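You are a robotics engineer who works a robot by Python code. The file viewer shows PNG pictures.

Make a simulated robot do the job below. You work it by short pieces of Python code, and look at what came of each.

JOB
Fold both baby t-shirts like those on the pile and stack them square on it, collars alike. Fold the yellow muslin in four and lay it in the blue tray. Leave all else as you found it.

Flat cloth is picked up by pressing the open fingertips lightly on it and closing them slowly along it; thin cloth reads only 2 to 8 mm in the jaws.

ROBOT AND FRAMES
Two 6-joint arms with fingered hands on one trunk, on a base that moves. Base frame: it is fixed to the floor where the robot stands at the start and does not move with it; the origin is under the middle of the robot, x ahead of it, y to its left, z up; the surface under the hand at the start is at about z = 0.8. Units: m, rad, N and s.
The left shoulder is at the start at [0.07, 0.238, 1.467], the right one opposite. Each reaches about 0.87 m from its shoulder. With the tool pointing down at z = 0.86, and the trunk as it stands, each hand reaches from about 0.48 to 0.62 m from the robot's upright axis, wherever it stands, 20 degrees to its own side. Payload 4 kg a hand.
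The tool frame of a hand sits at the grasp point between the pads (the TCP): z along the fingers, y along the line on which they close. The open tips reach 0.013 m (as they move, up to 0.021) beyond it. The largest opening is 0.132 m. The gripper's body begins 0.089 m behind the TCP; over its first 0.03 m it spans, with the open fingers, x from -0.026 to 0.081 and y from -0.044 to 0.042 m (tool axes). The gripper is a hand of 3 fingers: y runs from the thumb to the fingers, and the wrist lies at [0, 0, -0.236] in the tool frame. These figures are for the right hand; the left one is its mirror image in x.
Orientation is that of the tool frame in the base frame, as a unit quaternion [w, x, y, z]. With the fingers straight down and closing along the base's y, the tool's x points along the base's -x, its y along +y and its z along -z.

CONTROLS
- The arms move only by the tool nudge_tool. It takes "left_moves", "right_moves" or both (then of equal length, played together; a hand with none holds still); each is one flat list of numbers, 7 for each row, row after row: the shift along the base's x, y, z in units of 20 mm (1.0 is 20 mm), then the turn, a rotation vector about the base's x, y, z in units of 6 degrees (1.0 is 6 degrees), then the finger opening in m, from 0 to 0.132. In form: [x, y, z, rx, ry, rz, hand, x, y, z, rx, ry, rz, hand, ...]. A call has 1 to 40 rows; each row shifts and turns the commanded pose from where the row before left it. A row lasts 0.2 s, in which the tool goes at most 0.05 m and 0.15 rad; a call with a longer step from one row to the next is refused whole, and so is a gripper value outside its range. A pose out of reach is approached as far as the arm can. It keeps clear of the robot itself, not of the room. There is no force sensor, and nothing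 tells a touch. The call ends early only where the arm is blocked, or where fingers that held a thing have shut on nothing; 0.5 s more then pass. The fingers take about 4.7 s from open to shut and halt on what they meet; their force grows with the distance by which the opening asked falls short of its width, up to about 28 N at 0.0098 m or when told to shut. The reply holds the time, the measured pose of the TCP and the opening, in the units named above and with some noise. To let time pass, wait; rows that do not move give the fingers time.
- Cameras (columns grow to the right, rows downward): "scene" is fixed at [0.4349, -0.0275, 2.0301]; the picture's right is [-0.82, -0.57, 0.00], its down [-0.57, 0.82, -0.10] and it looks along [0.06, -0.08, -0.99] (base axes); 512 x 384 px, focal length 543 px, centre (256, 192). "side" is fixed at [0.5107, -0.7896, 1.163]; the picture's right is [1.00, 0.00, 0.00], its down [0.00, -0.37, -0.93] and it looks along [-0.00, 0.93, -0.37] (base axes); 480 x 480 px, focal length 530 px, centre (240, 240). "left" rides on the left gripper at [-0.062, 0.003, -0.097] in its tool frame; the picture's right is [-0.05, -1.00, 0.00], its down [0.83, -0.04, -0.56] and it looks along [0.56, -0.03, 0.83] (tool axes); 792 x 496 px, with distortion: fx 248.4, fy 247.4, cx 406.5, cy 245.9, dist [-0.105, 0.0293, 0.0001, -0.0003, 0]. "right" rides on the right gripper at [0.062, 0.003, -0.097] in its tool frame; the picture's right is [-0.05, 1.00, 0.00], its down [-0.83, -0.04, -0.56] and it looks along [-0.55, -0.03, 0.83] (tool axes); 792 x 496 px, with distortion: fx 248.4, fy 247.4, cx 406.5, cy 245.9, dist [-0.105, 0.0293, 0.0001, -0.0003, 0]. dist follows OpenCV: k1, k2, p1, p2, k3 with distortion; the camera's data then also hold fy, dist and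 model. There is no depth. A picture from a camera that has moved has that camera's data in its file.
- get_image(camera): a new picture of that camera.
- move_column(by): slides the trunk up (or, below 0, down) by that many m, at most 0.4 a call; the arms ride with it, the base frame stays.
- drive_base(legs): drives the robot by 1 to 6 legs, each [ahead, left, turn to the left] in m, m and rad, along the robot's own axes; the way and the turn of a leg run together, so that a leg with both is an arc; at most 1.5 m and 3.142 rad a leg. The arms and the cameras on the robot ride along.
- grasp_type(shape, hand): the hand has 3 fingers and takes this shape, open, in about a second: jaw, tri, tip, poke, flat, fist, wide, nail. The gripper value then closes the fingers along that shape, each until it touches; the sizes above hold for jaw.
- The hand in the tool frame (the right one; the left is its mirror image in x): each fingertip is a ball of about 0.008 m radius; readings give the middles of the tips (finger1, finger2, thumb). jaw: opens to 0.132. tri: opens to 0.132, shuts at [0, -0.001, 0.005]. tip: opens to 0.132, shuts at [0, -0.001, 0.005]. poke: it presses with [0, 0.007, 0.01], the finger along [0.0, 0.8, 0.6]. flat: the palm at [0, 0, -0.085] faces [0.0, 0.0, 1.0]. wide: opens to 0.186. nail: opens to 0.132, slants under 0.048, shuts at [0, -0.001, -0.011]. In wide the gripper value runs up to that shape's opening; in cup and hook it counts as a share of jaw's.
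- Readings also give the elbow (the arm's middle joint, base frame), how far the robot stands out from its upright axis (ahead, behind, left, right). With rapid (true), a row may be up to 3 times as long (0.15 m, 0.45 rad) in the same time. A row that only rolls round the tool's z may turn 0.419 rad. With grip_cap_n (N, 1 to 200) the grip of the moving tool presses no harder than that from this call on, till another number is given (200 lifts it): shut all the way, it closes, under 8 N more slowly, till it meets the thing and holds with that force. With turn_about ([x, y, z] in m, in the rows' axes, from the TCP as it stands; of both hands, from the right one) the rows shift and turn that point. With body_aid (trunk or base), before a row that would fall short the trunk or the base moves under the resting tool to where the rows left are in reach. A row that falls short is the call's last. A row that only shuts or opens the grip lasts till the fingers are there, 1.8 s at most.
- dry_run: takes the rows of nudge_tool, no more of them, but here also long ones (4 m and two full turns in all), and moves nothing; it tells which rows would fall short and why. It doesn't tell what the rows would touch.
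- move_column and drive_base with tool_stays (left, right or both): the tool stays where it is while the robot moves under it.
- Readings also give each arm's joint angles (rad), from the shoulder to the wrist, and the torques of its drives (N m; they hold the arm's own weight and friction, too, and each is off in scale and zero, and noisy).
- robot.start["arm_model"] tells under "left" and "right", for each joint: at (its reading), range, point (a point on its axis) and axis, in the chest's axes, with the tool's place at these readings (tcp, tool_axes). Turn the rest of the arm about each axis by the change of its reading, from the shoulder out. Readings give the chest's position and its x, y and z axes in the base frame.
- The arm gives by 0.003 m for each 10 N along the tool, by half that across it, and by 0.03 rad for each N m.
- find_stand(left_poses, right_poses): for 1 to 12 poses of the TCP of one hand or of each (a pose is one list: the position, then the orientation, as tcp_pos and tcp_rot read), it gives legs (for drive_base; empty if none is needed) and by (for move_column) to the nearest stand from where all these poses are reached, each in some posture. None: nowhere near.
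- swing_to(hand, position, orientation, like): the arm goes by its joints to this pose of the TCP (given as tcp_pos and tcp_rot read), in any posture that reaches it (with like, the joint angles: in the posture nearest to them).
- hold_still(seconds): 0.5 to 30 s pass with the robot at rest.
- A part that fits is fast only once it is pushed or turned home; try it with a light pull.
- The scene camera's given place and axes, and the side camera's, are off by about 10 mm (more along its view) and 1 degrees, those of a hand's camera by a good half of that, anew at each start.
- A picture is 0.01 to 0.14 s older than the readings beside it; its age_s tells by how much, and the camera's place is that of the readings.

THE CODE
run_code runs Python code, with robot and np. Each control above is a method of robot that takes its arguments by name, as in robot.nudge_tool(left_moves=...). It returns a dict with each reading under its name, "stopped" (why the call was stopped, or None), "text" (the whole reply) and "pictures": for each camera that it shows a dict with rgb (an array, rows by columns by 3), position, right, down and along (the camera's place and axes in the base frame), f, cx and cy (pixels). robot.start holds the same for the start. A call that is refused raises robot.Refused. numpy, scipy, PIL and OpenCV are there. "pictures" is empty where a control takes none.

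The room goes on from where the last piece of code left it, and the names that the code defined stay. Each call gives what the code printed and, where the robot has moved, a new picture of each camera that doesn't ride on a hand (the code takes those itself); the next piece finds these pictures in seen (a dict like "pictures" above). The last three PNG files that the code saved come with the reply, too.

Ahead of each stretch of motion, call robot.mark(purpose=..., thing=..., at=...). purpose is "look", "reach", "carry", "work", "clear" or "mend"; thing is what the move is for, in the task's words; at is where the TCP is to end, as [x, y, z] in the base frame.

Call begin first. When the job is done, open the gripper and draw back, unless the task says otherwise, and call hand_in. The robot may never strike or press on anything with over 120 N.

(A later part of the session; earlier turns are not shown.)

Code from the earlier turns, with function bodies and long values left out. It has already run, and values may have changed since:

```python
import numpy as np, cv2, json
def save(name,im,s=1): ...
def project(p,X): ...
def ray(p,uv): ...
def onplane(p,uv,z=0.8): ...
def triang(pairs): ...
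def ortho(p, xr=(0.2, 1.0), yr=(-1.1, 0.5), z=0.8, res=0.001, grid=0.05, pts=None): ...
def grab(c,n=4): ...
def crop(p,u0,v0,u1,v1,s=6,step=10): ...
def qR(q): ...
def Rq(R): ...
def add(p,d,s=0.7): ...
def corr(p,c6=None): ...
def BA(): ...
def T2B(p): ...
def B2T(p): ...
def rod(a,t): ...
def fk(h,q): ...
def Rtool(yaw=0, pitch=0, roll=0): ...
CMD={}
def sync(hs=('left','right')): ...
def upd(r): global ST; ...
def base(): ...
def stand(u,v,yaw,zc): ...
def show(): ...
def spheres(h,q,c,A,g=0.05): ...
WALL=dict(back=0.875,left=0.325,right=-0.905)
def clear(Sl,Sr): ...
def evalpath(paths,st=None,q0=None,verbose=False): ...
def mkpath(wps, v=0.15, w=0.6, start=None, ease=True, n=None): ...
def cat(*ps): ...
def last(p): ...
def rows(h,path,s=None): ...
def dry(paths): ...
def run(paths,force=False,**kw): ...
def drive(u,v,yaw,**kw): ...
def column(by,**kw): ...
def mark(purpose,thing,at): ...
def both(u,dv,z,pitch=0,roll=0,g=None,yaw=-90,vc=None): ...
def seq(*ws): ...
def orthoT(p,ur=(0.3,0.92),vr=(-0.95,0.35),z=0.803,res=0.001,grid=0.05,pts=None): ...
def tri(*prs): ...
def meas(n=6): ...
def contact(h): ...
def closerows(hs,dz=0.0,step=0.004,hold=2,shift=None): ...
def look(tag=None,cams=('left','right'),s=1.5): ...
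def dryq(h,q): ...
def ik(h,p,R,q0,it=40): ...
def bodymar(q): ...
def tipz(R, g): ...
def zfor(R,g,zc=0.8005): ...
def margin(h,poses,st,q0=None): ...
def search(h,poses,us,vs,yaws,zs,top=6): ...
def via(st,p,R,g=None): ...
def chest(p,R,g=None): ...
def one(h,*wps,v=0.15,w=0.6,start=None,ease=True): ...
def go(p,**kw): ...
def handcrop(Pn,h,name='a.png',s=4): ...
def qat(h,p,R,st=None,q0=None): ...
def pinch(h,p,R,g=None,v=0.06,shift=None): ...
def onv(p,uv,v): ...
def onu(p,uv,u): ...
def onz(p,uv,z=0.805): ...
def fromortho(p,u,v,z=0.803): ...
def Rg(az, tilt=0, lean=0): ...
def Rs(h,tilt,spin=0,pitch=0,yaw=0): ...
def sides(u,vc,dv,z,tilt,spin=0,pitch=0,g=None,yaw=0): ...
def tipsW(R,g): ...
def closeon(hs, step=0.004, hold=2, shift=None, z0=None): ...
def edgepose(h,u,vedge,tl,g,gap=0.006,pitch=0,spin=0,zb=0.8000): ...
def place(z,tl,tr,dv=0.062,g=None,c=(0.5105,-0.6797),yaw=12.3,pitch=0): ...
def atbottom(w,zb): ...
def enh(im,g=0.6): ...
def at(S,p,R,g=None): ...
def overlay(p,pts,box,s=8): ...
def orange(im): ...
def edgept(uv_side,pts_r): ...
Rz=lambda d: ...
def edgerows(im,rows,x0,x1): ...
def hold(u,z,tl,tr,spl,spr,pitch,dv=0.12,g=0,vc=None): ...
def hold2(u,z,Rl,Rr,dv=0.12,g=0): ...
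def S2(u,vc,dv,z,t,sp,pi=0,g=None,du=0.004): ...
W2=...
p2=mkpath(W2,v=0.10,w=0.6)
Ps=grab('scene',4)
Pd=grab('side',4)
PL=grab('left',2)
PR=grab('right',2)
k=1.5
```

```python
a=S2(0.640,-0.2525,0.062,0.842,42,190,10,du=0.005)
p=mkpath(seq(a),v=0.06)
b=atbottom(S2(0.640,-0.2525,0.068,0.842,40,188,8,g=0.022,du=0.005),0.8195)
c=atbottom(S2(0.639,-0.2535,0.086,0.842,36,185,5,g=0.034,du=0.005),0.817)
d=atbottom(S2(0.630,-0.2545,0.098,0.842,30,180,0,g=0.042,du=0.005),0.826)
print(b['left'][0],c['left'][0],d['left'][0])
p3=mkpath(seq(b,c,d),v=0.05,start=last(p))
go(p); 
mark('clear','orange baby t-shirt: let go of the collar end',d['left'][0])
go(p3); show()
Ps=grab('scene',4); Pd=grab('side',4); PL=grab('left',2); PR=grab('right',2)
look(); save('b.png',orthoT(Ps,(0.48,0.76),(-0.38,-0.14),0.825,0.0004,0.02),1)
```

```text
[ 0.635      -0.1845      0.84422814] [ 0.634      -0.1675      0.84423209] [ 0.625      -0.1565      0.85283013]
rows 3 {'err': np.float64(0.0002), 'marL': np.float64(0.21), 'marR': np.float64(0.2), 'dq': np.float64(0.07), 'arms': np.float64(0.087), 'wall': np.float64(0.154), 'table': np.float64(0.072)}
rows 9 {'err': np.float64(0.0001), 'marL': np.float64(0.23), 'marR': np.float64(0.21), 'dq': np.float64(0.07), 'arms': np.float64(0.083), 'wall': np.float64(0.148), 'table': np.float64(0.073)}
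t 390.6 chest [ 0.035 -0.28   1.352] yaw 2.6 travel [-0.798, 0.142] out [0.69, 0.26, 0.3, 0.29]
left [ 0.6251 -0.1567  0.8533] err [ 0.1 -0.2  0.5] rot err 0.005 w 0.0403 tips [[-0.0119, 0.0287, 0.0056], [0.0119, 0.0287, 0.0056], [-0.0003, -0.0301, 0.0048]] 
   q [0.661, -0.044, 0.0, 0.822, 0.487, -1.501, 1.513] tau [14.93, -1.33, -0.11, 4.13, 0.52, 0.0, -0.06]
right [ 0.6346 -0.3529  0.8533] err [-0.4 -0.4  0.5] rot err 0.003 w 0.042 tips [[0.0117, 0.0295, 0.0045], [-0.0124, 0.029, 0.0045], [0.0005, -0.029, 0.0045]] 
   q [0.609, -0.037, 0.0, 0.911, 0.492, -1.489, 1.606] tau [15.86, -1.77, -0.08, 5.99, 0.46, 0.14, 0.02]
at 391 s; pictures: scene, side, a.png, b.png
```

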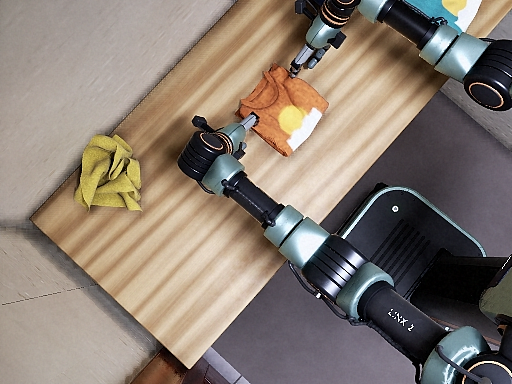

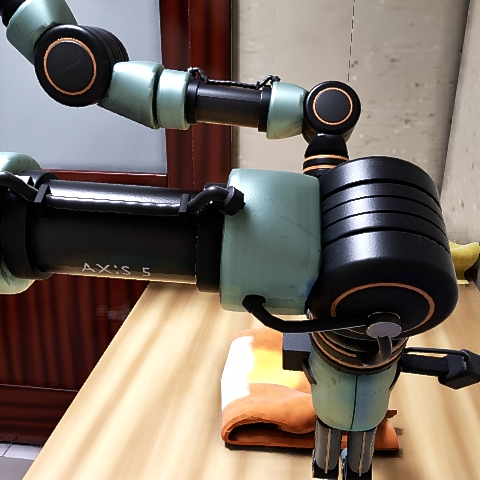

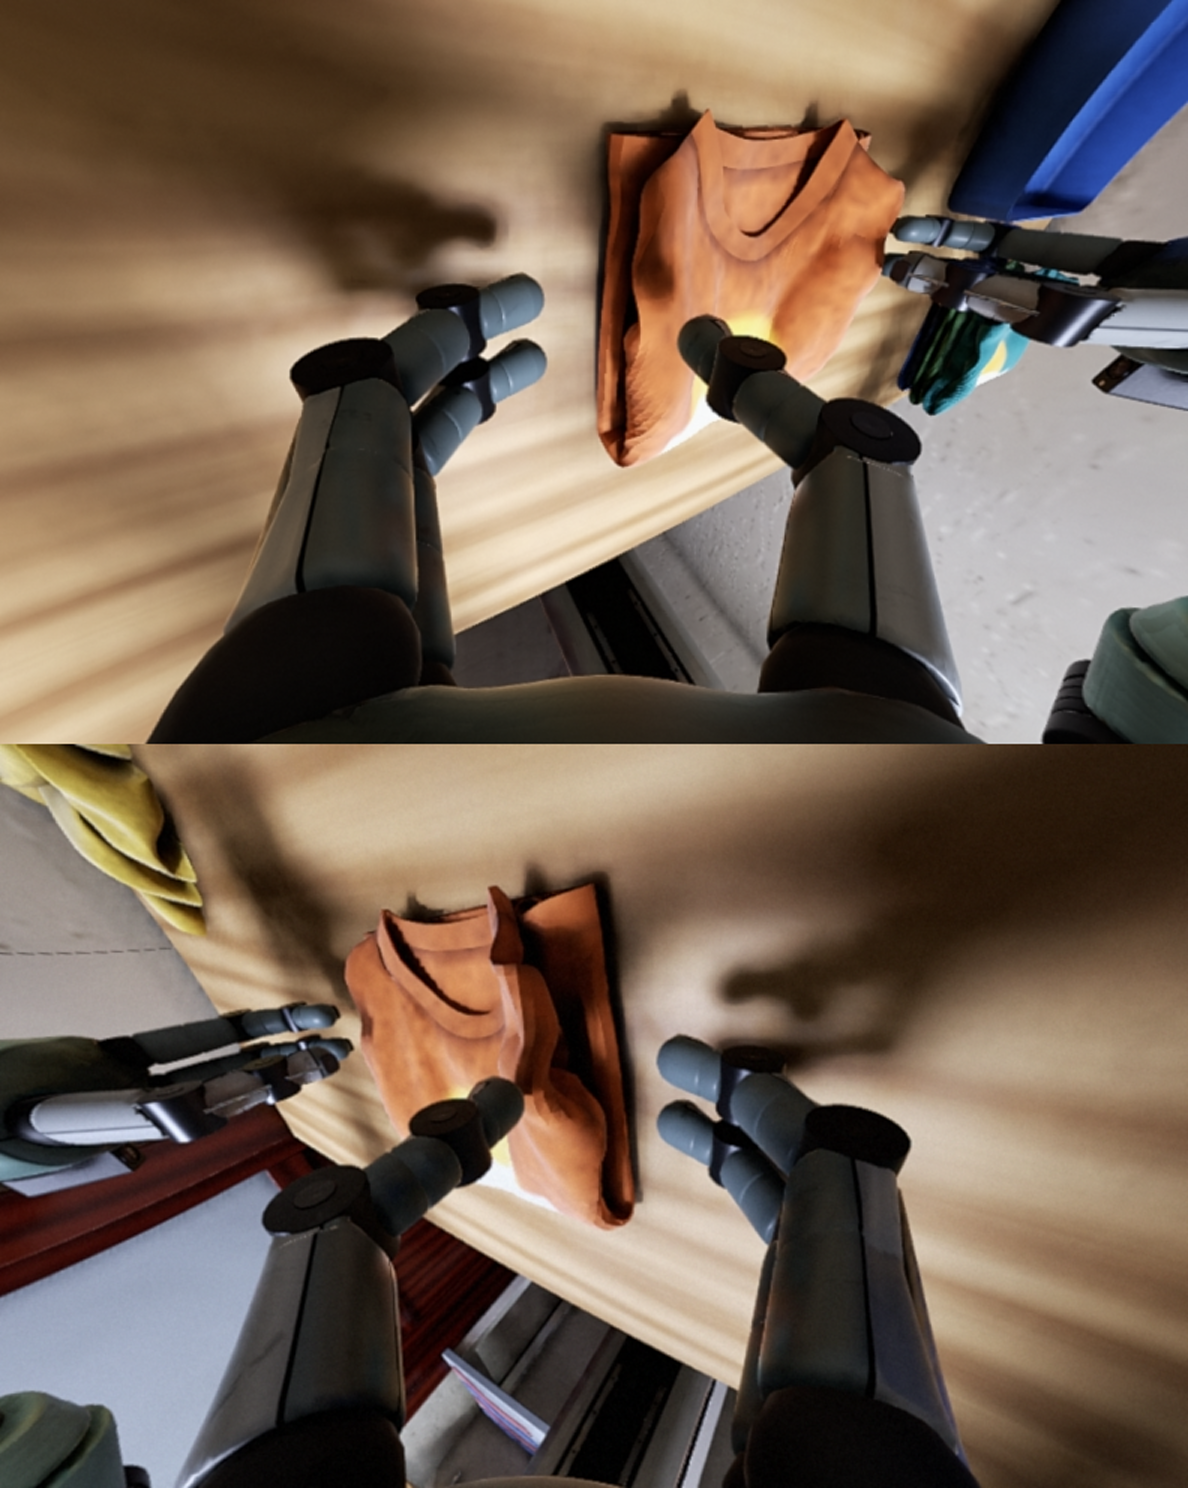

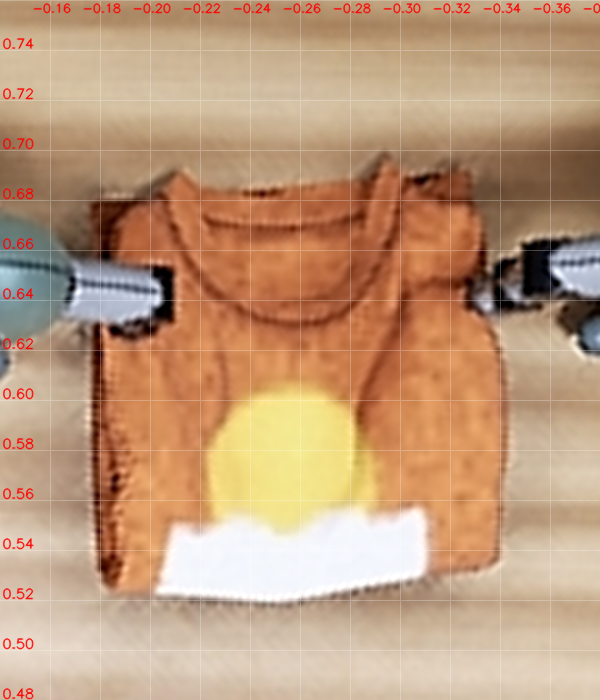

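```python
for uv in [(610,135),(602,250),(597,350),(598,430),(622,466)]: print('L',onz(PL,(uv[0]/k,uv[1]/k),0.805))
for uv in [(595,885),(612,980),(625,1080),(635,1190),(612,1228)]: print('R',onz(PR,(uv[0]/k,(uv[1]-744)/k),0.805))
print('collar L',tri((PL,(708/k,111/k)),(PR,(384/k,(910-744)/k))))
print('collar R',tri((PL,(848/k,121/k)),(PR,(492/k,(887-744)/k))))
print('neck',tri((PL,(748/k,260/k)),(PR,(472/k,(1042-744)/k))))
save('a.png',crop(Pd,200,300,440,480,4,20),1)
```

```text
L [ 0.6802 -0.1812  0.805 ]
L [ 0.6381 -0.18    0.805 ]
L [ 0.5902 -0.1797  0.805 ]
L [ 0.5371 -0.1825  0.805 ]
L [ 0.4974 -0.2016  0.805 ]
R [ 0.6941 -0.3305  0.805 ]
R [ 0.6608 -0.3351  0.805 ]
R [ 0.6175 -0.3387  0.805 ]
R [ 0.5512 -0.3418  0.805 ]
R [ 0.5106 -0.3248  0.805 ]
collar L (array([ 0.6914, -0.2154,  0.8165]), array([0.0009, 0.0009]))
collar R (array([ 0.6956, -0.2974,  0.8218]), array([0.0009, 0.0009]))
neck (array([ 0.629 , -0.2573,  0.8165]), array([0.0008, 0.0008]))
at 391 s; pictures: a.png
```

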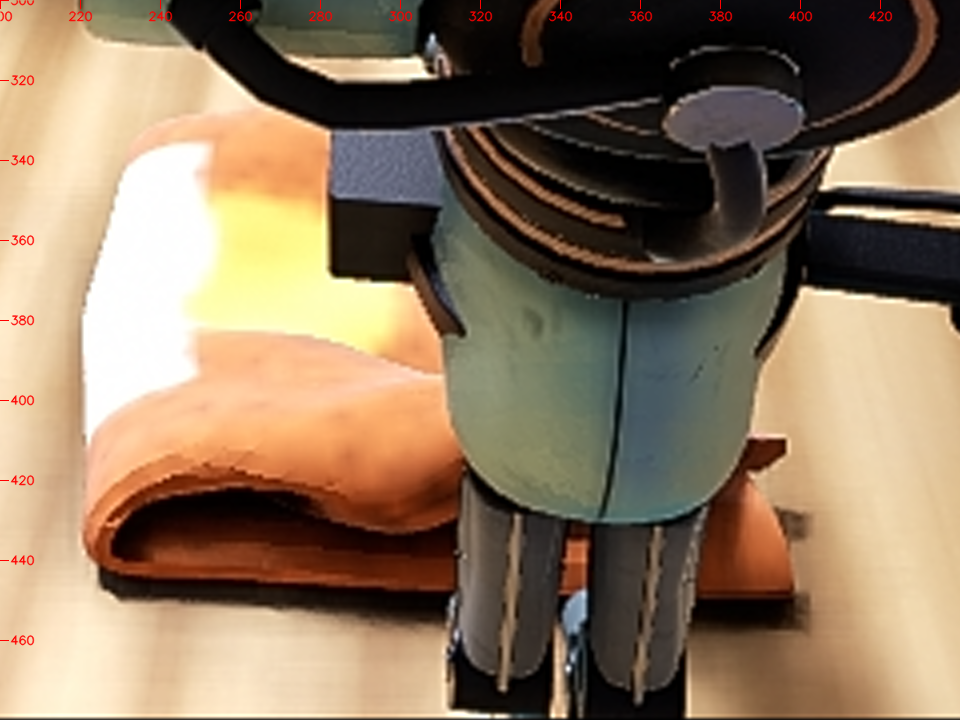

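```python
eL=edgepose('left',0.612,-0.180,28,0.042,gap=0.009,spin=180,zb=0.8003)
eR=edgepose('right',0.620,-0.339,28,0.042,gap=0.009,spin=180,zb=0.8003)
print(eL[0],eR[0], tipsW(eL[1],0.042)+eL[0])
m={'left':(eL[0]+[0.003,0.010,0.008],eL[1],0.042),'right':(eR[0]+[0.003,-0.010,0.008],eR[1],0.042)}
p=mkpath(seq(m,{'left':eL,'right':eR}),v=0.05)
mark('reach','folded orange baby t-shirt: take it by both side edges',eL[0])
go(p); show(); look()
```

```text
[ 0.612      -0.19425812  0.82632941] [ 0.62       -0.32474188  0.82632941] [[ 0.6        -0.171       0.8083    ]
 [ 0.624      -0.171       0.8083    ]
 [ 0.612      -0.22262444  0.83688177]]
rows 6 {'err': np.float64(0.0002), 'marL': np.float64(0.14), 'marR': np.float64(0.15), 'dq': np.float64(0.02), 'arms': np.float64(0.057), 'wall': np.float64(0.152), 'table': np.float64(0.07)}
t 392.2 chest [ 0.034 -0.28   1.352] yaw 2.6 travel [-0.798, 0.142] out [0.68, 0.26, 0.3, 0.3]
left [ 0.6122 -0.1938  0.8267] err [0.2 0.5 0.4] rot err 0.001 w 0.0405 tips [[-0.0119, 0.0287, 0.0056], [0.0119, 0.0287, 0.0056], [-0.0003, -0.0301, 0.0048]] 
   q [0.625, -0.12, 0.0, 0.801, 0.393, -1.426, 1.538] tau [12.9, -3.46, -0.19, 3.57, 0.37, -0.01, 0.09]
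right [ 0.6193 -0.3245  0.8266] err [-0.7  0.2  0.3] rot err 0.003 w 0.042 tips [[0.0117, 0.0295, 0.0045], [-0.0124, 0.029, 0.0045], [0.0005, -0.029, 0.0045]] 
   q [0.578, -0.103, 0.0, 0.88, 0.405, -1.422, 1.62] tau [14.45, -2.37, -0.33, 6.08, 0.45, 0.09, 0.07]
at 392 s; pictures: scene, side, a.png
```

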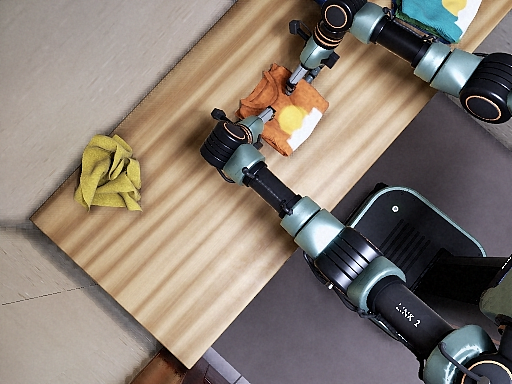

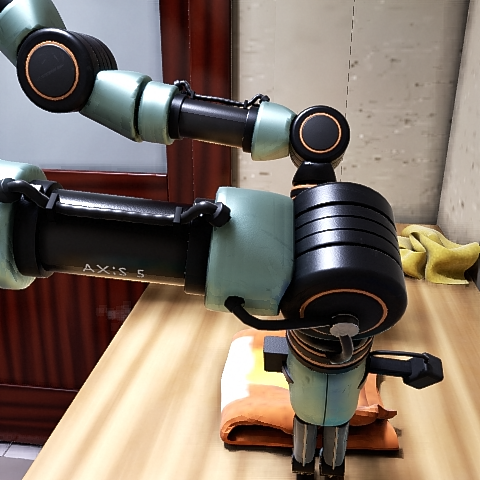

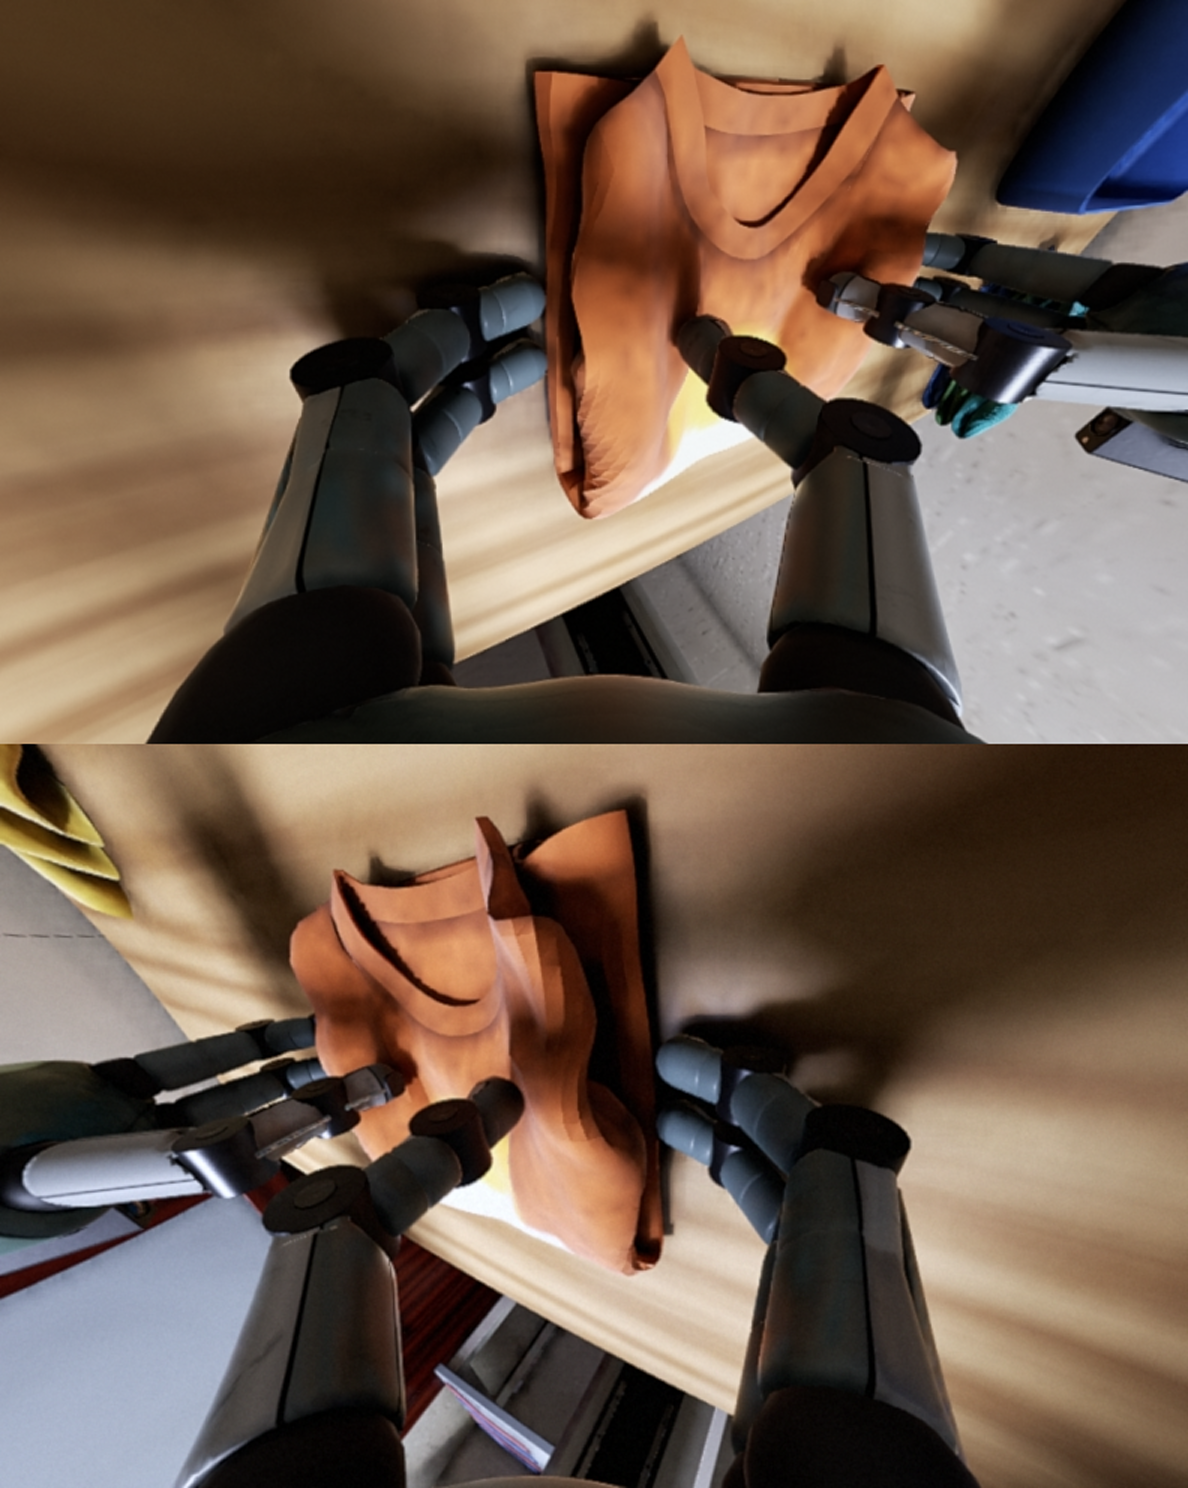

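```python
p=closeon(['left','right'],shift={'left':[0,-0.003,0],'right':[0,0.003,0]})
go(p); show(); look()
```

```text
rows 13 {'err': np.float64(0.0002), 'marL': np.float64(0.14), 'marR': np.float64(0.15), 'dq': np.float64(0.01), 'arms': np.float64(0.06), 'wall': np.float64(0.165), 'table': np.float64(0.06)}
t 397.0 chest [ 0.034 -0.281  1.352] yaw 2.6 travel [-0.798, 0.142] out [0.68, 0.26, 0.3, 0.3]
left [ 0.6122 -0.1975  0.8176] err [ 0.2 -0.2  1.1] rot err 0.001 w 0.0103 tips [[-0.0115, 0.0078, 0.0031], [0.0116, 0.0101, 0.0042], [-0.0003, -0.0096, 0.0021]] 
   q [0.644, -0.124, 0.0, 0.737, 0.396, -1.384, 1.524] tau [13.46, -1.56, 0.07, 3.86, -0.01, 0.06, 0.02]
right [ 0.6194 -0.3216  0.8174] err [-0.6  0.1  0.9] rot err 0.004 w 0.0078 tips [[0.0119, 0.009, 0.0035], [-0.0122, 0.0094, 0.0041], [-0.0008, -0.0097, 0.0022]] 
   q [0.592, -0.105, 0.0, 0.826, 0.407, -1.382, 1.606] tau [13.53, -1.88, -0.25, 5.35, 0.11, -0.08, 0.06]
at 399 s; pictures: scene, side, a.png
```

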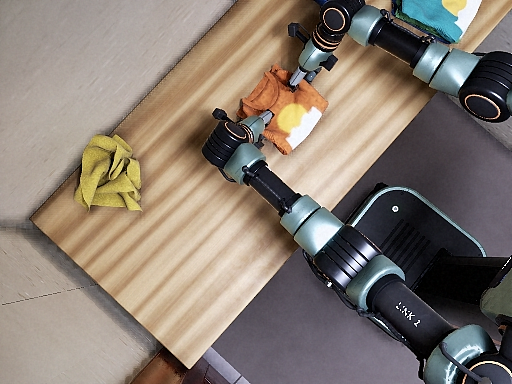

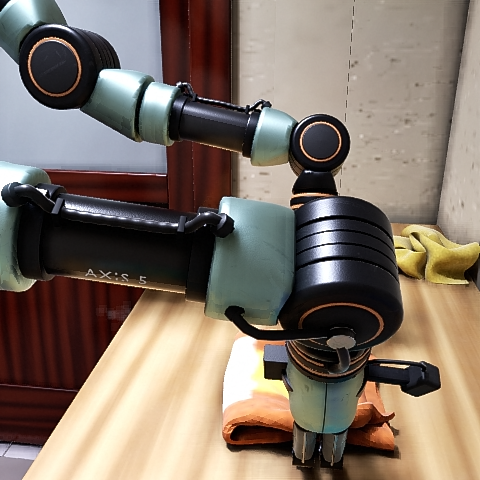

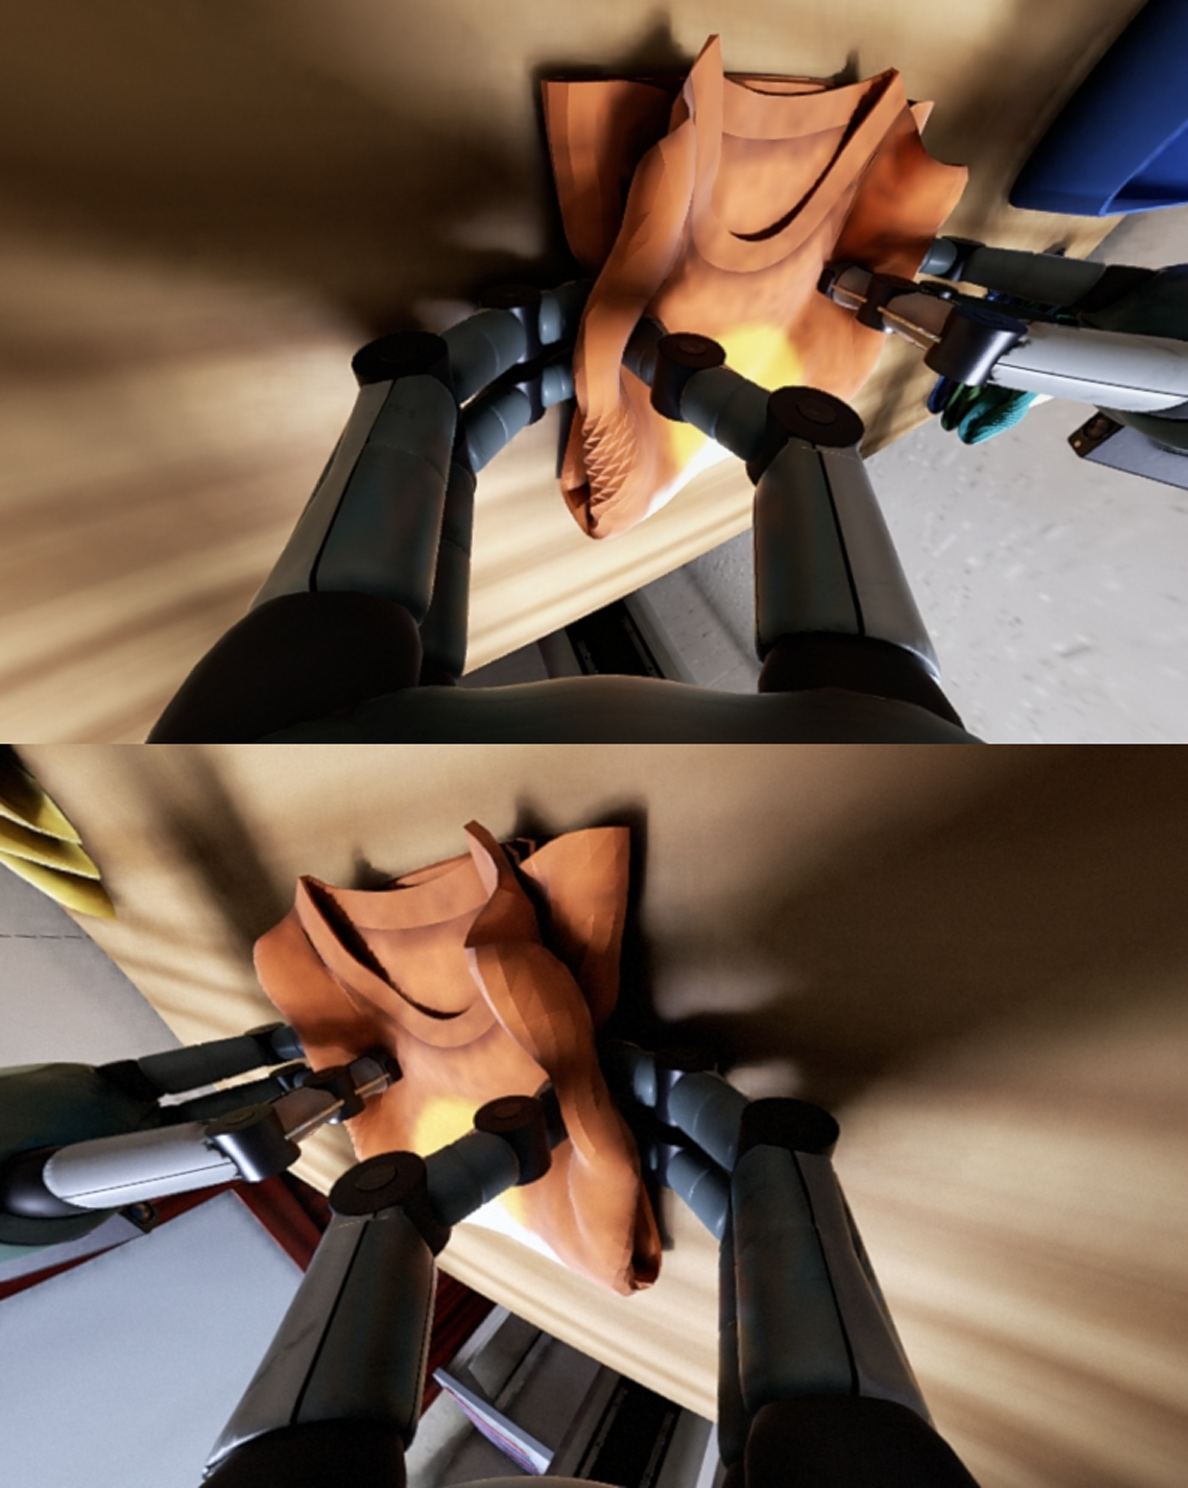

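```python
cP2=(0.5128,-0.6835)
for zc in (1.352,1.38,1.40):
    stP=stand(-0.055,-0.568,-11,zc)
    for z in (0.955,0.885):
        w=place(z,42,18,c=cP2)
        print(zc,z,evalpath({h:[w[h]] for h in w},stP)[0])
print(WALL)
```

```text
Traceback (most recent call last):
  File "code152", line 6, in <module>
    print(zc,z,evalpath({h:[w[h]] for h in w},stP)[0])
               ~~~~~~~~^^^^^^^^^^^^^^^^^^^^^^^^^^^
  File "code7", line 58, in evalpath
    S[h]=spheres(h,q[h],c,A,g); row+=[e,mar,dq]
         ~~~~~~~^^^^^^^^^^^^^^
  File "code7", line 36, in spheres
    for z,y in[(-0.06,0.025+g*0.2),(-0.035,0.022+g*0.35),(-0.012,0.012+g*0.48),(0.005,0.008+g*0.5)]:
                            ~^~~~
TypeError: unsupported operand type(s) for *: 'NoneType' and 'float'
at 399 s; pictures: none, as the robot has not moved
```

```python
for zc in (1.352,1.38,1.40):
    stP=stand(-0.055,-0.568,-11,zc)
    for z in (0.955,0.885):
        w=place(z,42,18,c=cP2,g=0.0)
        print(zc,z,evalpath({h:[w[h]] for h in w},stP)[0])
print(WALL)
```

```text
1.352 0.955 {'err': np.float64(0.0), 'marL': np.float64(0.02), 'marR': np.float64(0.1), 'dq': np.float64(0.0), 'arms': np.float64(0.087), 'wall': np.float64(0.025), 'table': np.float64(0.186)}
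1.352 0.885 {'err': np.float64(0.0), 'marL': np.float64(0.03), 'marR': np.float64(0.12), 'dq': np.float64(0.0), 'arms': np.float64(0.087), 'wall': np.float64(0.025), 'table': np.float64(0.116)}
1.38 0.955 {'err': np.float64(0.0), 'marL': np.float64(0.02), 'marR': np.float64(0.11), 'dq': np.float64(0.0), 'arms': np.float64(0.087), 'wall': np.float64(0.025), 'table': np.float64(0.186)}
1.38 0.885 {'err': np.float64(0.0002), 'marL': np.float64(0.03), 'marR': np.float64(0.13), 'dq': np.float64(0.0), 'arms': np.float64(0.087), 'wall': np.float64(0.025), 'table': np.float64(0.116)}
1.4 0.955 {'err': np.float64(0.0), 'marL': np.float64(0.02), 'marR': np.float64(0.11), 'dq': np.float64(0.0), 'arms': np.float64(0.087), 'wall': np.float64(0.025), 'table': np.float64(0.186)}
1.4 0.885 {'err': np.float64(0.0036), 'marL': np.float64(0.04), 'marR': np.float64(0.15), 'dq': np.float64(0.0), 'arms': np.float64(0.087), 'wall': np.float64(0.025), 'table': np.float64(0.116)}
{'back': 0.875, 'left': 0.325, 'right': -0.91}
at 399 s; pictures: none, as the robot has not moved
```

```python
stP=stand(-0.055,-0.568,-11,1.352)
w=place(0.958,42,18,c=(cP2[0]-0.003,cP2[1]+0.015),g=0.0)
wv={h:via(stP,*w[h]) for h in w}
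print(wv['left'][0],wv['right'][0])
a=place(0.850,34,32,c=(0.616,-0.2595),yaw=3.7,g=0.0)
b=place(0.905,38,26,c=(0.615,-0.2585),yaw=12,g=0.0)
p=mkpath(seq(a,b,wv),v=0.09,w=0.4)
mark('carry','folded orange baby t-shirt to the pile',place(0.885,42,18,c=cP2)['left'][0])
go(p); show(); look()
```

```text
[ 0.57482131 -0.18955629  0.95648785] [ 0.62907032 -0.30106116  0.95634894]
rows 10 {'err': np.float64(0.0002), 'marL': np.float64(0.05), 'marR': np.float64(0.07), 'dq': np.float64(0.12), 'arms': np.float64(0.087), 'wall': np.float64(0.147), 'table': np.float64(0.067)}
t 401.8 chest [ 0.034 -0.28   1.352] yaw 2.6 travel [-0.798, 0.142] out [0.7, 0.26, 0.3, 0.3]
left [ 0.5749 -0.1897  0.9566] err [ 0.1 -0.1  0.1] rot err 0.006 w 0.0103 tips [[-0.0115, 0.0078, 0.0031], [0.0115, 0.0091, 0.0029], [-0.0003, -0.0096, 0.0021]] 
   q [0.251, -0.086, 0.0, 1.682, 0.578, -1.599, 2.101] tau [10.56, -1.59, -0.19, 4.37, 0.5, 0.19, 0.04]
right [ 0.628  -0.3013  0.9568] err [-1.1 -0.2  0.5] rot err 0.005 w 0.0057 tips [[0.0119, 0.009, 0.0035], [-0.0122, 0.0094, 0.0041], [0.0, -0.0063, 0.0011]] 
   q [0.782, -0.236, 0.0, 0.972, 0.143, -1.84, 1.367] tau [16.46, -2.8, -0.43, 6.25, 0.24, -0.08, 0.01]
at 405 s; pictures: scene, side, a.png
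```

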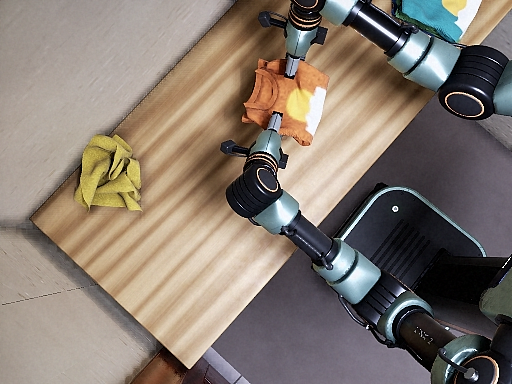

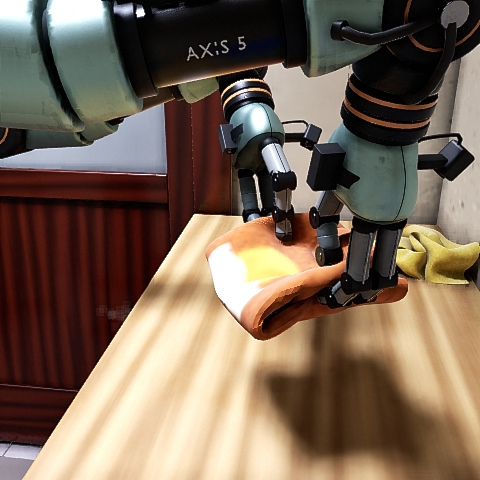

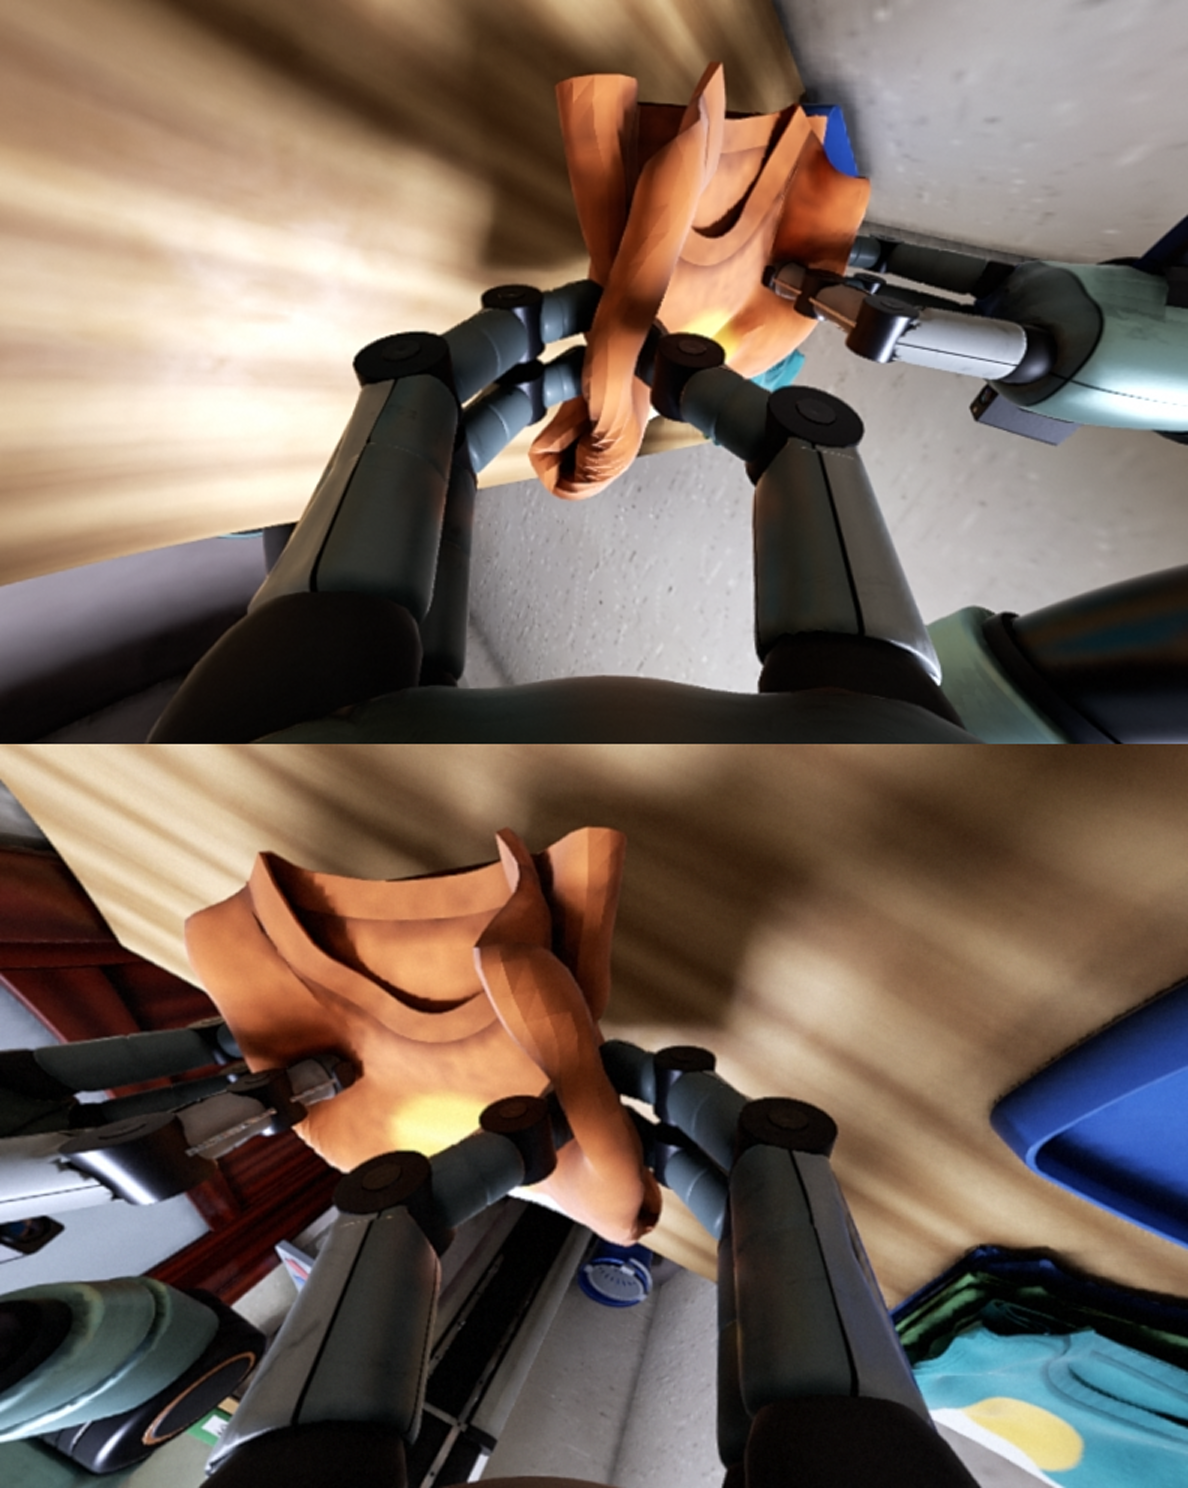

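```python
r=drive(-0.055,-0.568,-11); print(r['stopped']); show()
Ps=grab('scene',4); Pd=grab('side',4); PL=grab('left',2); PR=grab('right',2)
look()
```

```text
None
t 411.1 chest [-0.051 -0.575  1.352] yaw -11.0 travel [-0.798, 0.142] out [0.7, 0.26, 0.3, 0.3]
left [ 0.4952 -0.614   0.9564] err [0. 0. 0.] rot err 0.000 w 0.0103 tips [[-0.0115, 0.0078, 0.0031], [0.0115, 0.0091, 0.0029], [-0.0003, -0.0096, 0.0021]] 
   q [0.251, -0.086, 0.0, 1.682, 0.578, -1.599, 2.103] tau [10.38, -1.56, -0.19, 4.03, 0.5, 0.29, 0.03]
right [ 0.52   -0.7346  0.9563] err [0. 0. 0.] rot err 0.000 w 0.0057 tips [[0.0119, 0.009, 0.0035], [-0.0122, 0.0094, 0.0041], [0.0, -0.0063, 0.0011]] 
   q [0.778, -0.237, 0.0, 0.974, 0.141, -1.84, 1.367] tau [17.54, -2.71, -0.4, 5.83, 0.18, -0.02, 0.08]
at 411 s; pictures: scene, side, a.png
```

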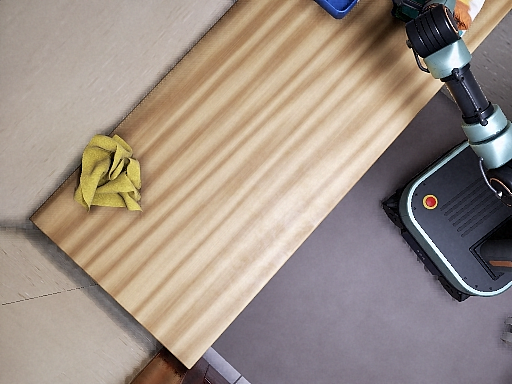

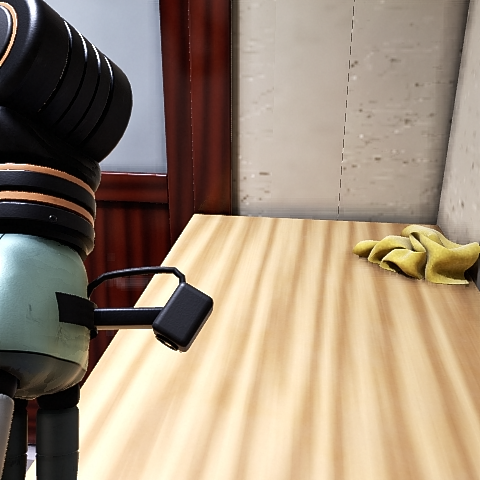

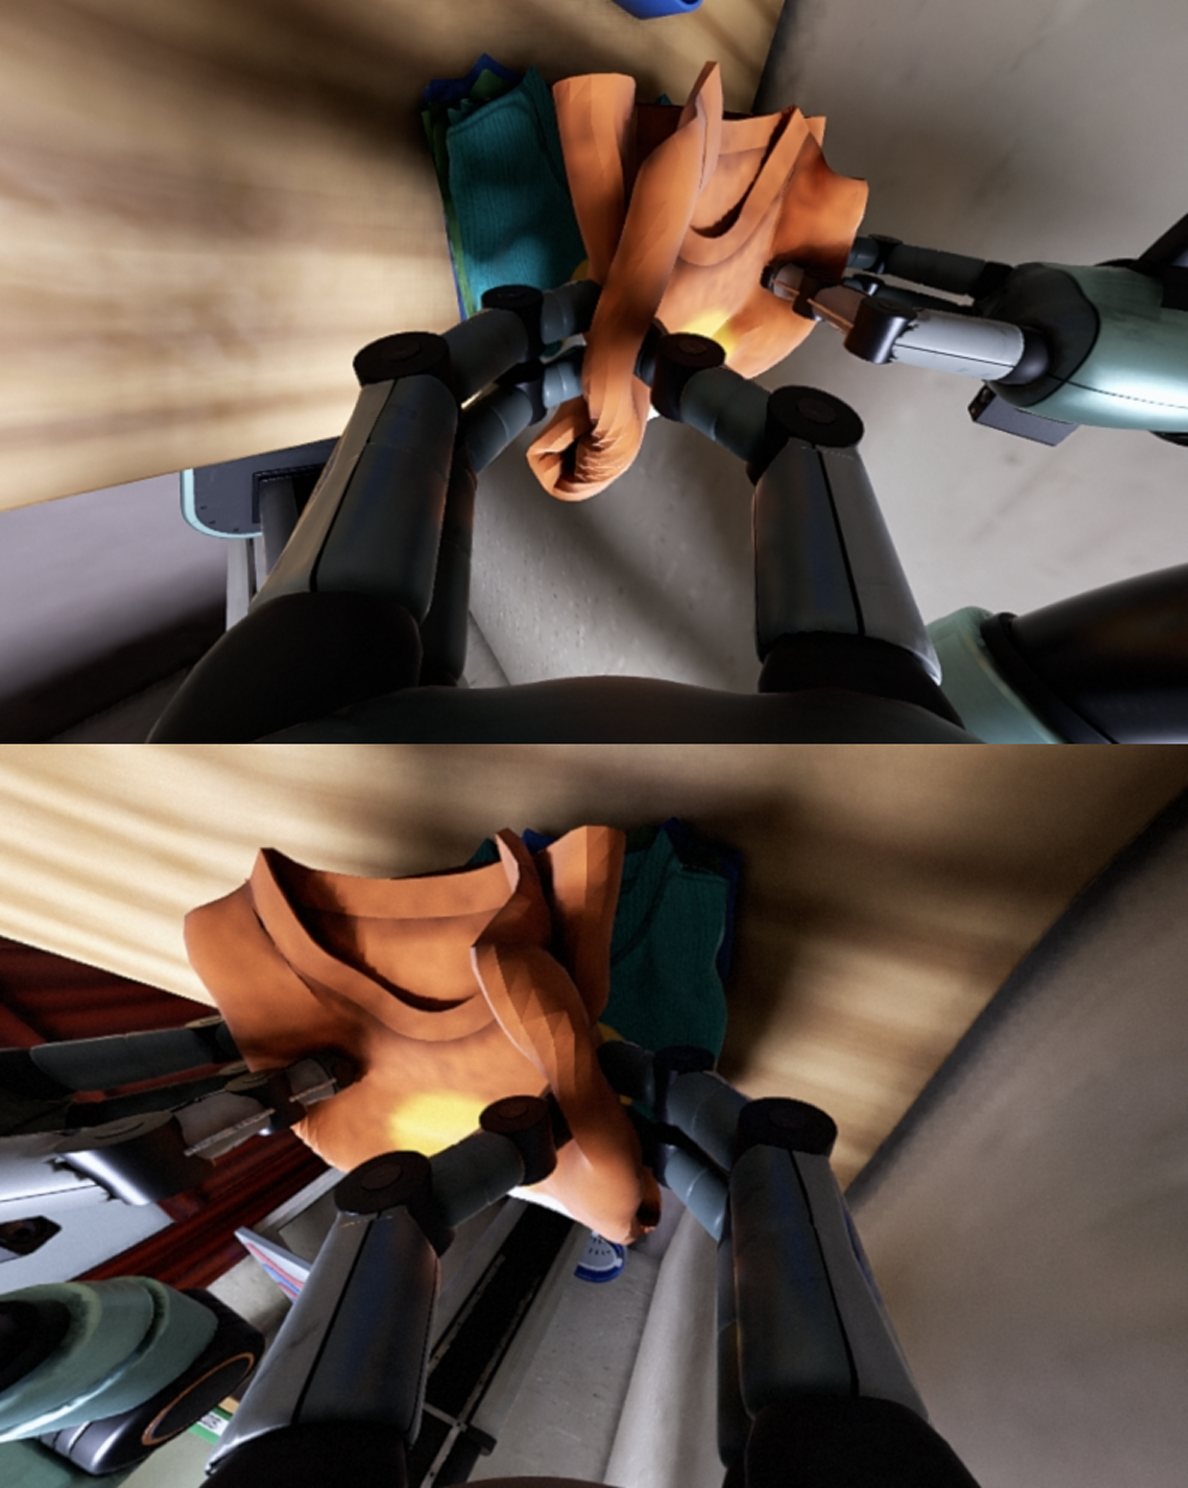

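```python
Rp=Rz(12.5); cp0=np.array([0.506,-0.686,0])
def pf(X): return np.round(Rp.T@(np.array(X)-cp0),4)
for uv,z in [((422,98),0.805),((445,215),0.805),((462,310),0.805),((448,125),0.86),((452,200),0.86),((472,300),0.86),((485,55),0.81),((532,68),0.86)]: print('L',uv,pf(onz(PL,(uv[0]/k,uv[1]/k),z)))
for uv,z in [((742,860),0.81),((727,880),0.86),((725,930),0.86),((724,1020),0.86),((672,820),0.81),((660,840),0.86)]: print('R',uv,pf(onz(PR,(uv[0]/k,(uv[1]-744)/k),z)))
print('collar L',pf(tri((PL,(714/k,62/k)),(PR,(263/k,(849-744)/k)))[0]))
print('collar R',pf(tri((PL,(793/k,106/k)),(PR,(503/k,(829-744)/k)))[0]))
print('hem R',pf(tri((PL,(824/k,117/k)),(PR,(622/k,(830-744)/k)))[0]))
print('hands',pf(CMD['left'][0]),pf(CMD['right'][0]))
```

```text
L (422, 98) [0.0718 0.0662 0.805 ]
L (445, 215) [0.0149 0.0637 0.805 ]
L (462, 310) [-0.0451  0.0628  0.805 ]
L (448, 125) [0.0607 0.0759 0.86  ]
L (452, 200) [0.0323 0.0785 0.86  ]
L (472, 300) [-0.0149  0.076   0.86  ]
L (485, 55) [0.0922 0.033  0.81  ]
L (532, 68) [0.083  0.0364 0.86  ]
R (742, 860) [ 0.0696 -0.0855  0.81  ]
R (727, 880) [ 0.0612 -0.0811  0.86  ]
R (725, 930) [ 0.0413 -0.0818  0.86  ]
R (724, 1020) [-6.00e-04 -8.49e-02  8.60e-01]
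R (672, 820) [ 0.0898 -0.0487  0.81  ]
R (660, 840) [ 0.0775 -0.0525  0.86  ]
collar L [0.0795 0.0431 0.958 ]
collar R [ 0.0761 -0.0305  0.9463]
hem R [ 0.0738 -0.0615  0.9472]
hands [0.005  0.0726 0.9564] [ 0.0032 -0.0505  0.9563]
at 411 s; pictures: none, as the robot has not moved
```

```python
for uv in [(1180,795),(1020,975),(855,1185)]: print(onz(PR,(uv[0]/k,(uv[1]-744)/k),0.8))
cP2=(0.5139,-0.6888)
a=place(0.925,42,16.5,c=(0.512,-0.686),g=0.0); b=place(0.892,42,16,c=cP2,g=0.0)
p=mkpath(seq(a,b),v=0.06)
go(p); show()
Ps=grab('scene',4); Pd=grab('side',4); PL=grab('left',2); PR=grab('right',2)
look()
```

```text
[ 0.6338 -0.9067  0.8   ]
[ 0.5706 -0.9106  0.8   ]
[ 0.4067 -0.9096  0.8   ]
rows 7 {'err': np.float64(0.0002), 'marL': np.float64(0.03), 'marR': np.float64(0.07), 'dq': np.float64(0.05), 'arms': np.float64(0.086), 'wall': np.float64(0.027), 'table': np.float64(0.123)}
t 412.8 chest [-0.051 -0.574  1.352] yaw -11.0 travel [-0.798, 0.142] out [0.7, 0.26, 0.3, 0.3]
left [ 0.5004 -0.6281  0.8919] err [-0.3  0.1 -0.1] rot err 0.006 w 0.0103 tips [[-0.0115, 0.0078, 0.0031], [0.0115, 0.0091, 0.0029], [-0.0003, -0.0096, 0.0021]] 
   q [0.237, -0.106, 0.0, 1.489, 0.564, -1.417, 1.981] tau [9.56, -1.55, -0.31, 4.81, 0.58, 0.19, -0.01]
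right [ 0.5272 -0.7487  0.8926] err [0.1 0.7 0.6] rot err 0.003 w 0.0057 tips [[0.0119, 0.009, 0.0035], [-0.0122, 0.0094, 0.0041], [0.0, -0.0063, 0.0011]] 
   q [0.801, -0.206, 0.0, 0.747, 0.127, -1.623, 1.323] tau [16.52, -2.3, -0.19, 6.2, 0.05, -0.09, 0.09]
at 422 s; pictures: scene, side, a.png
```

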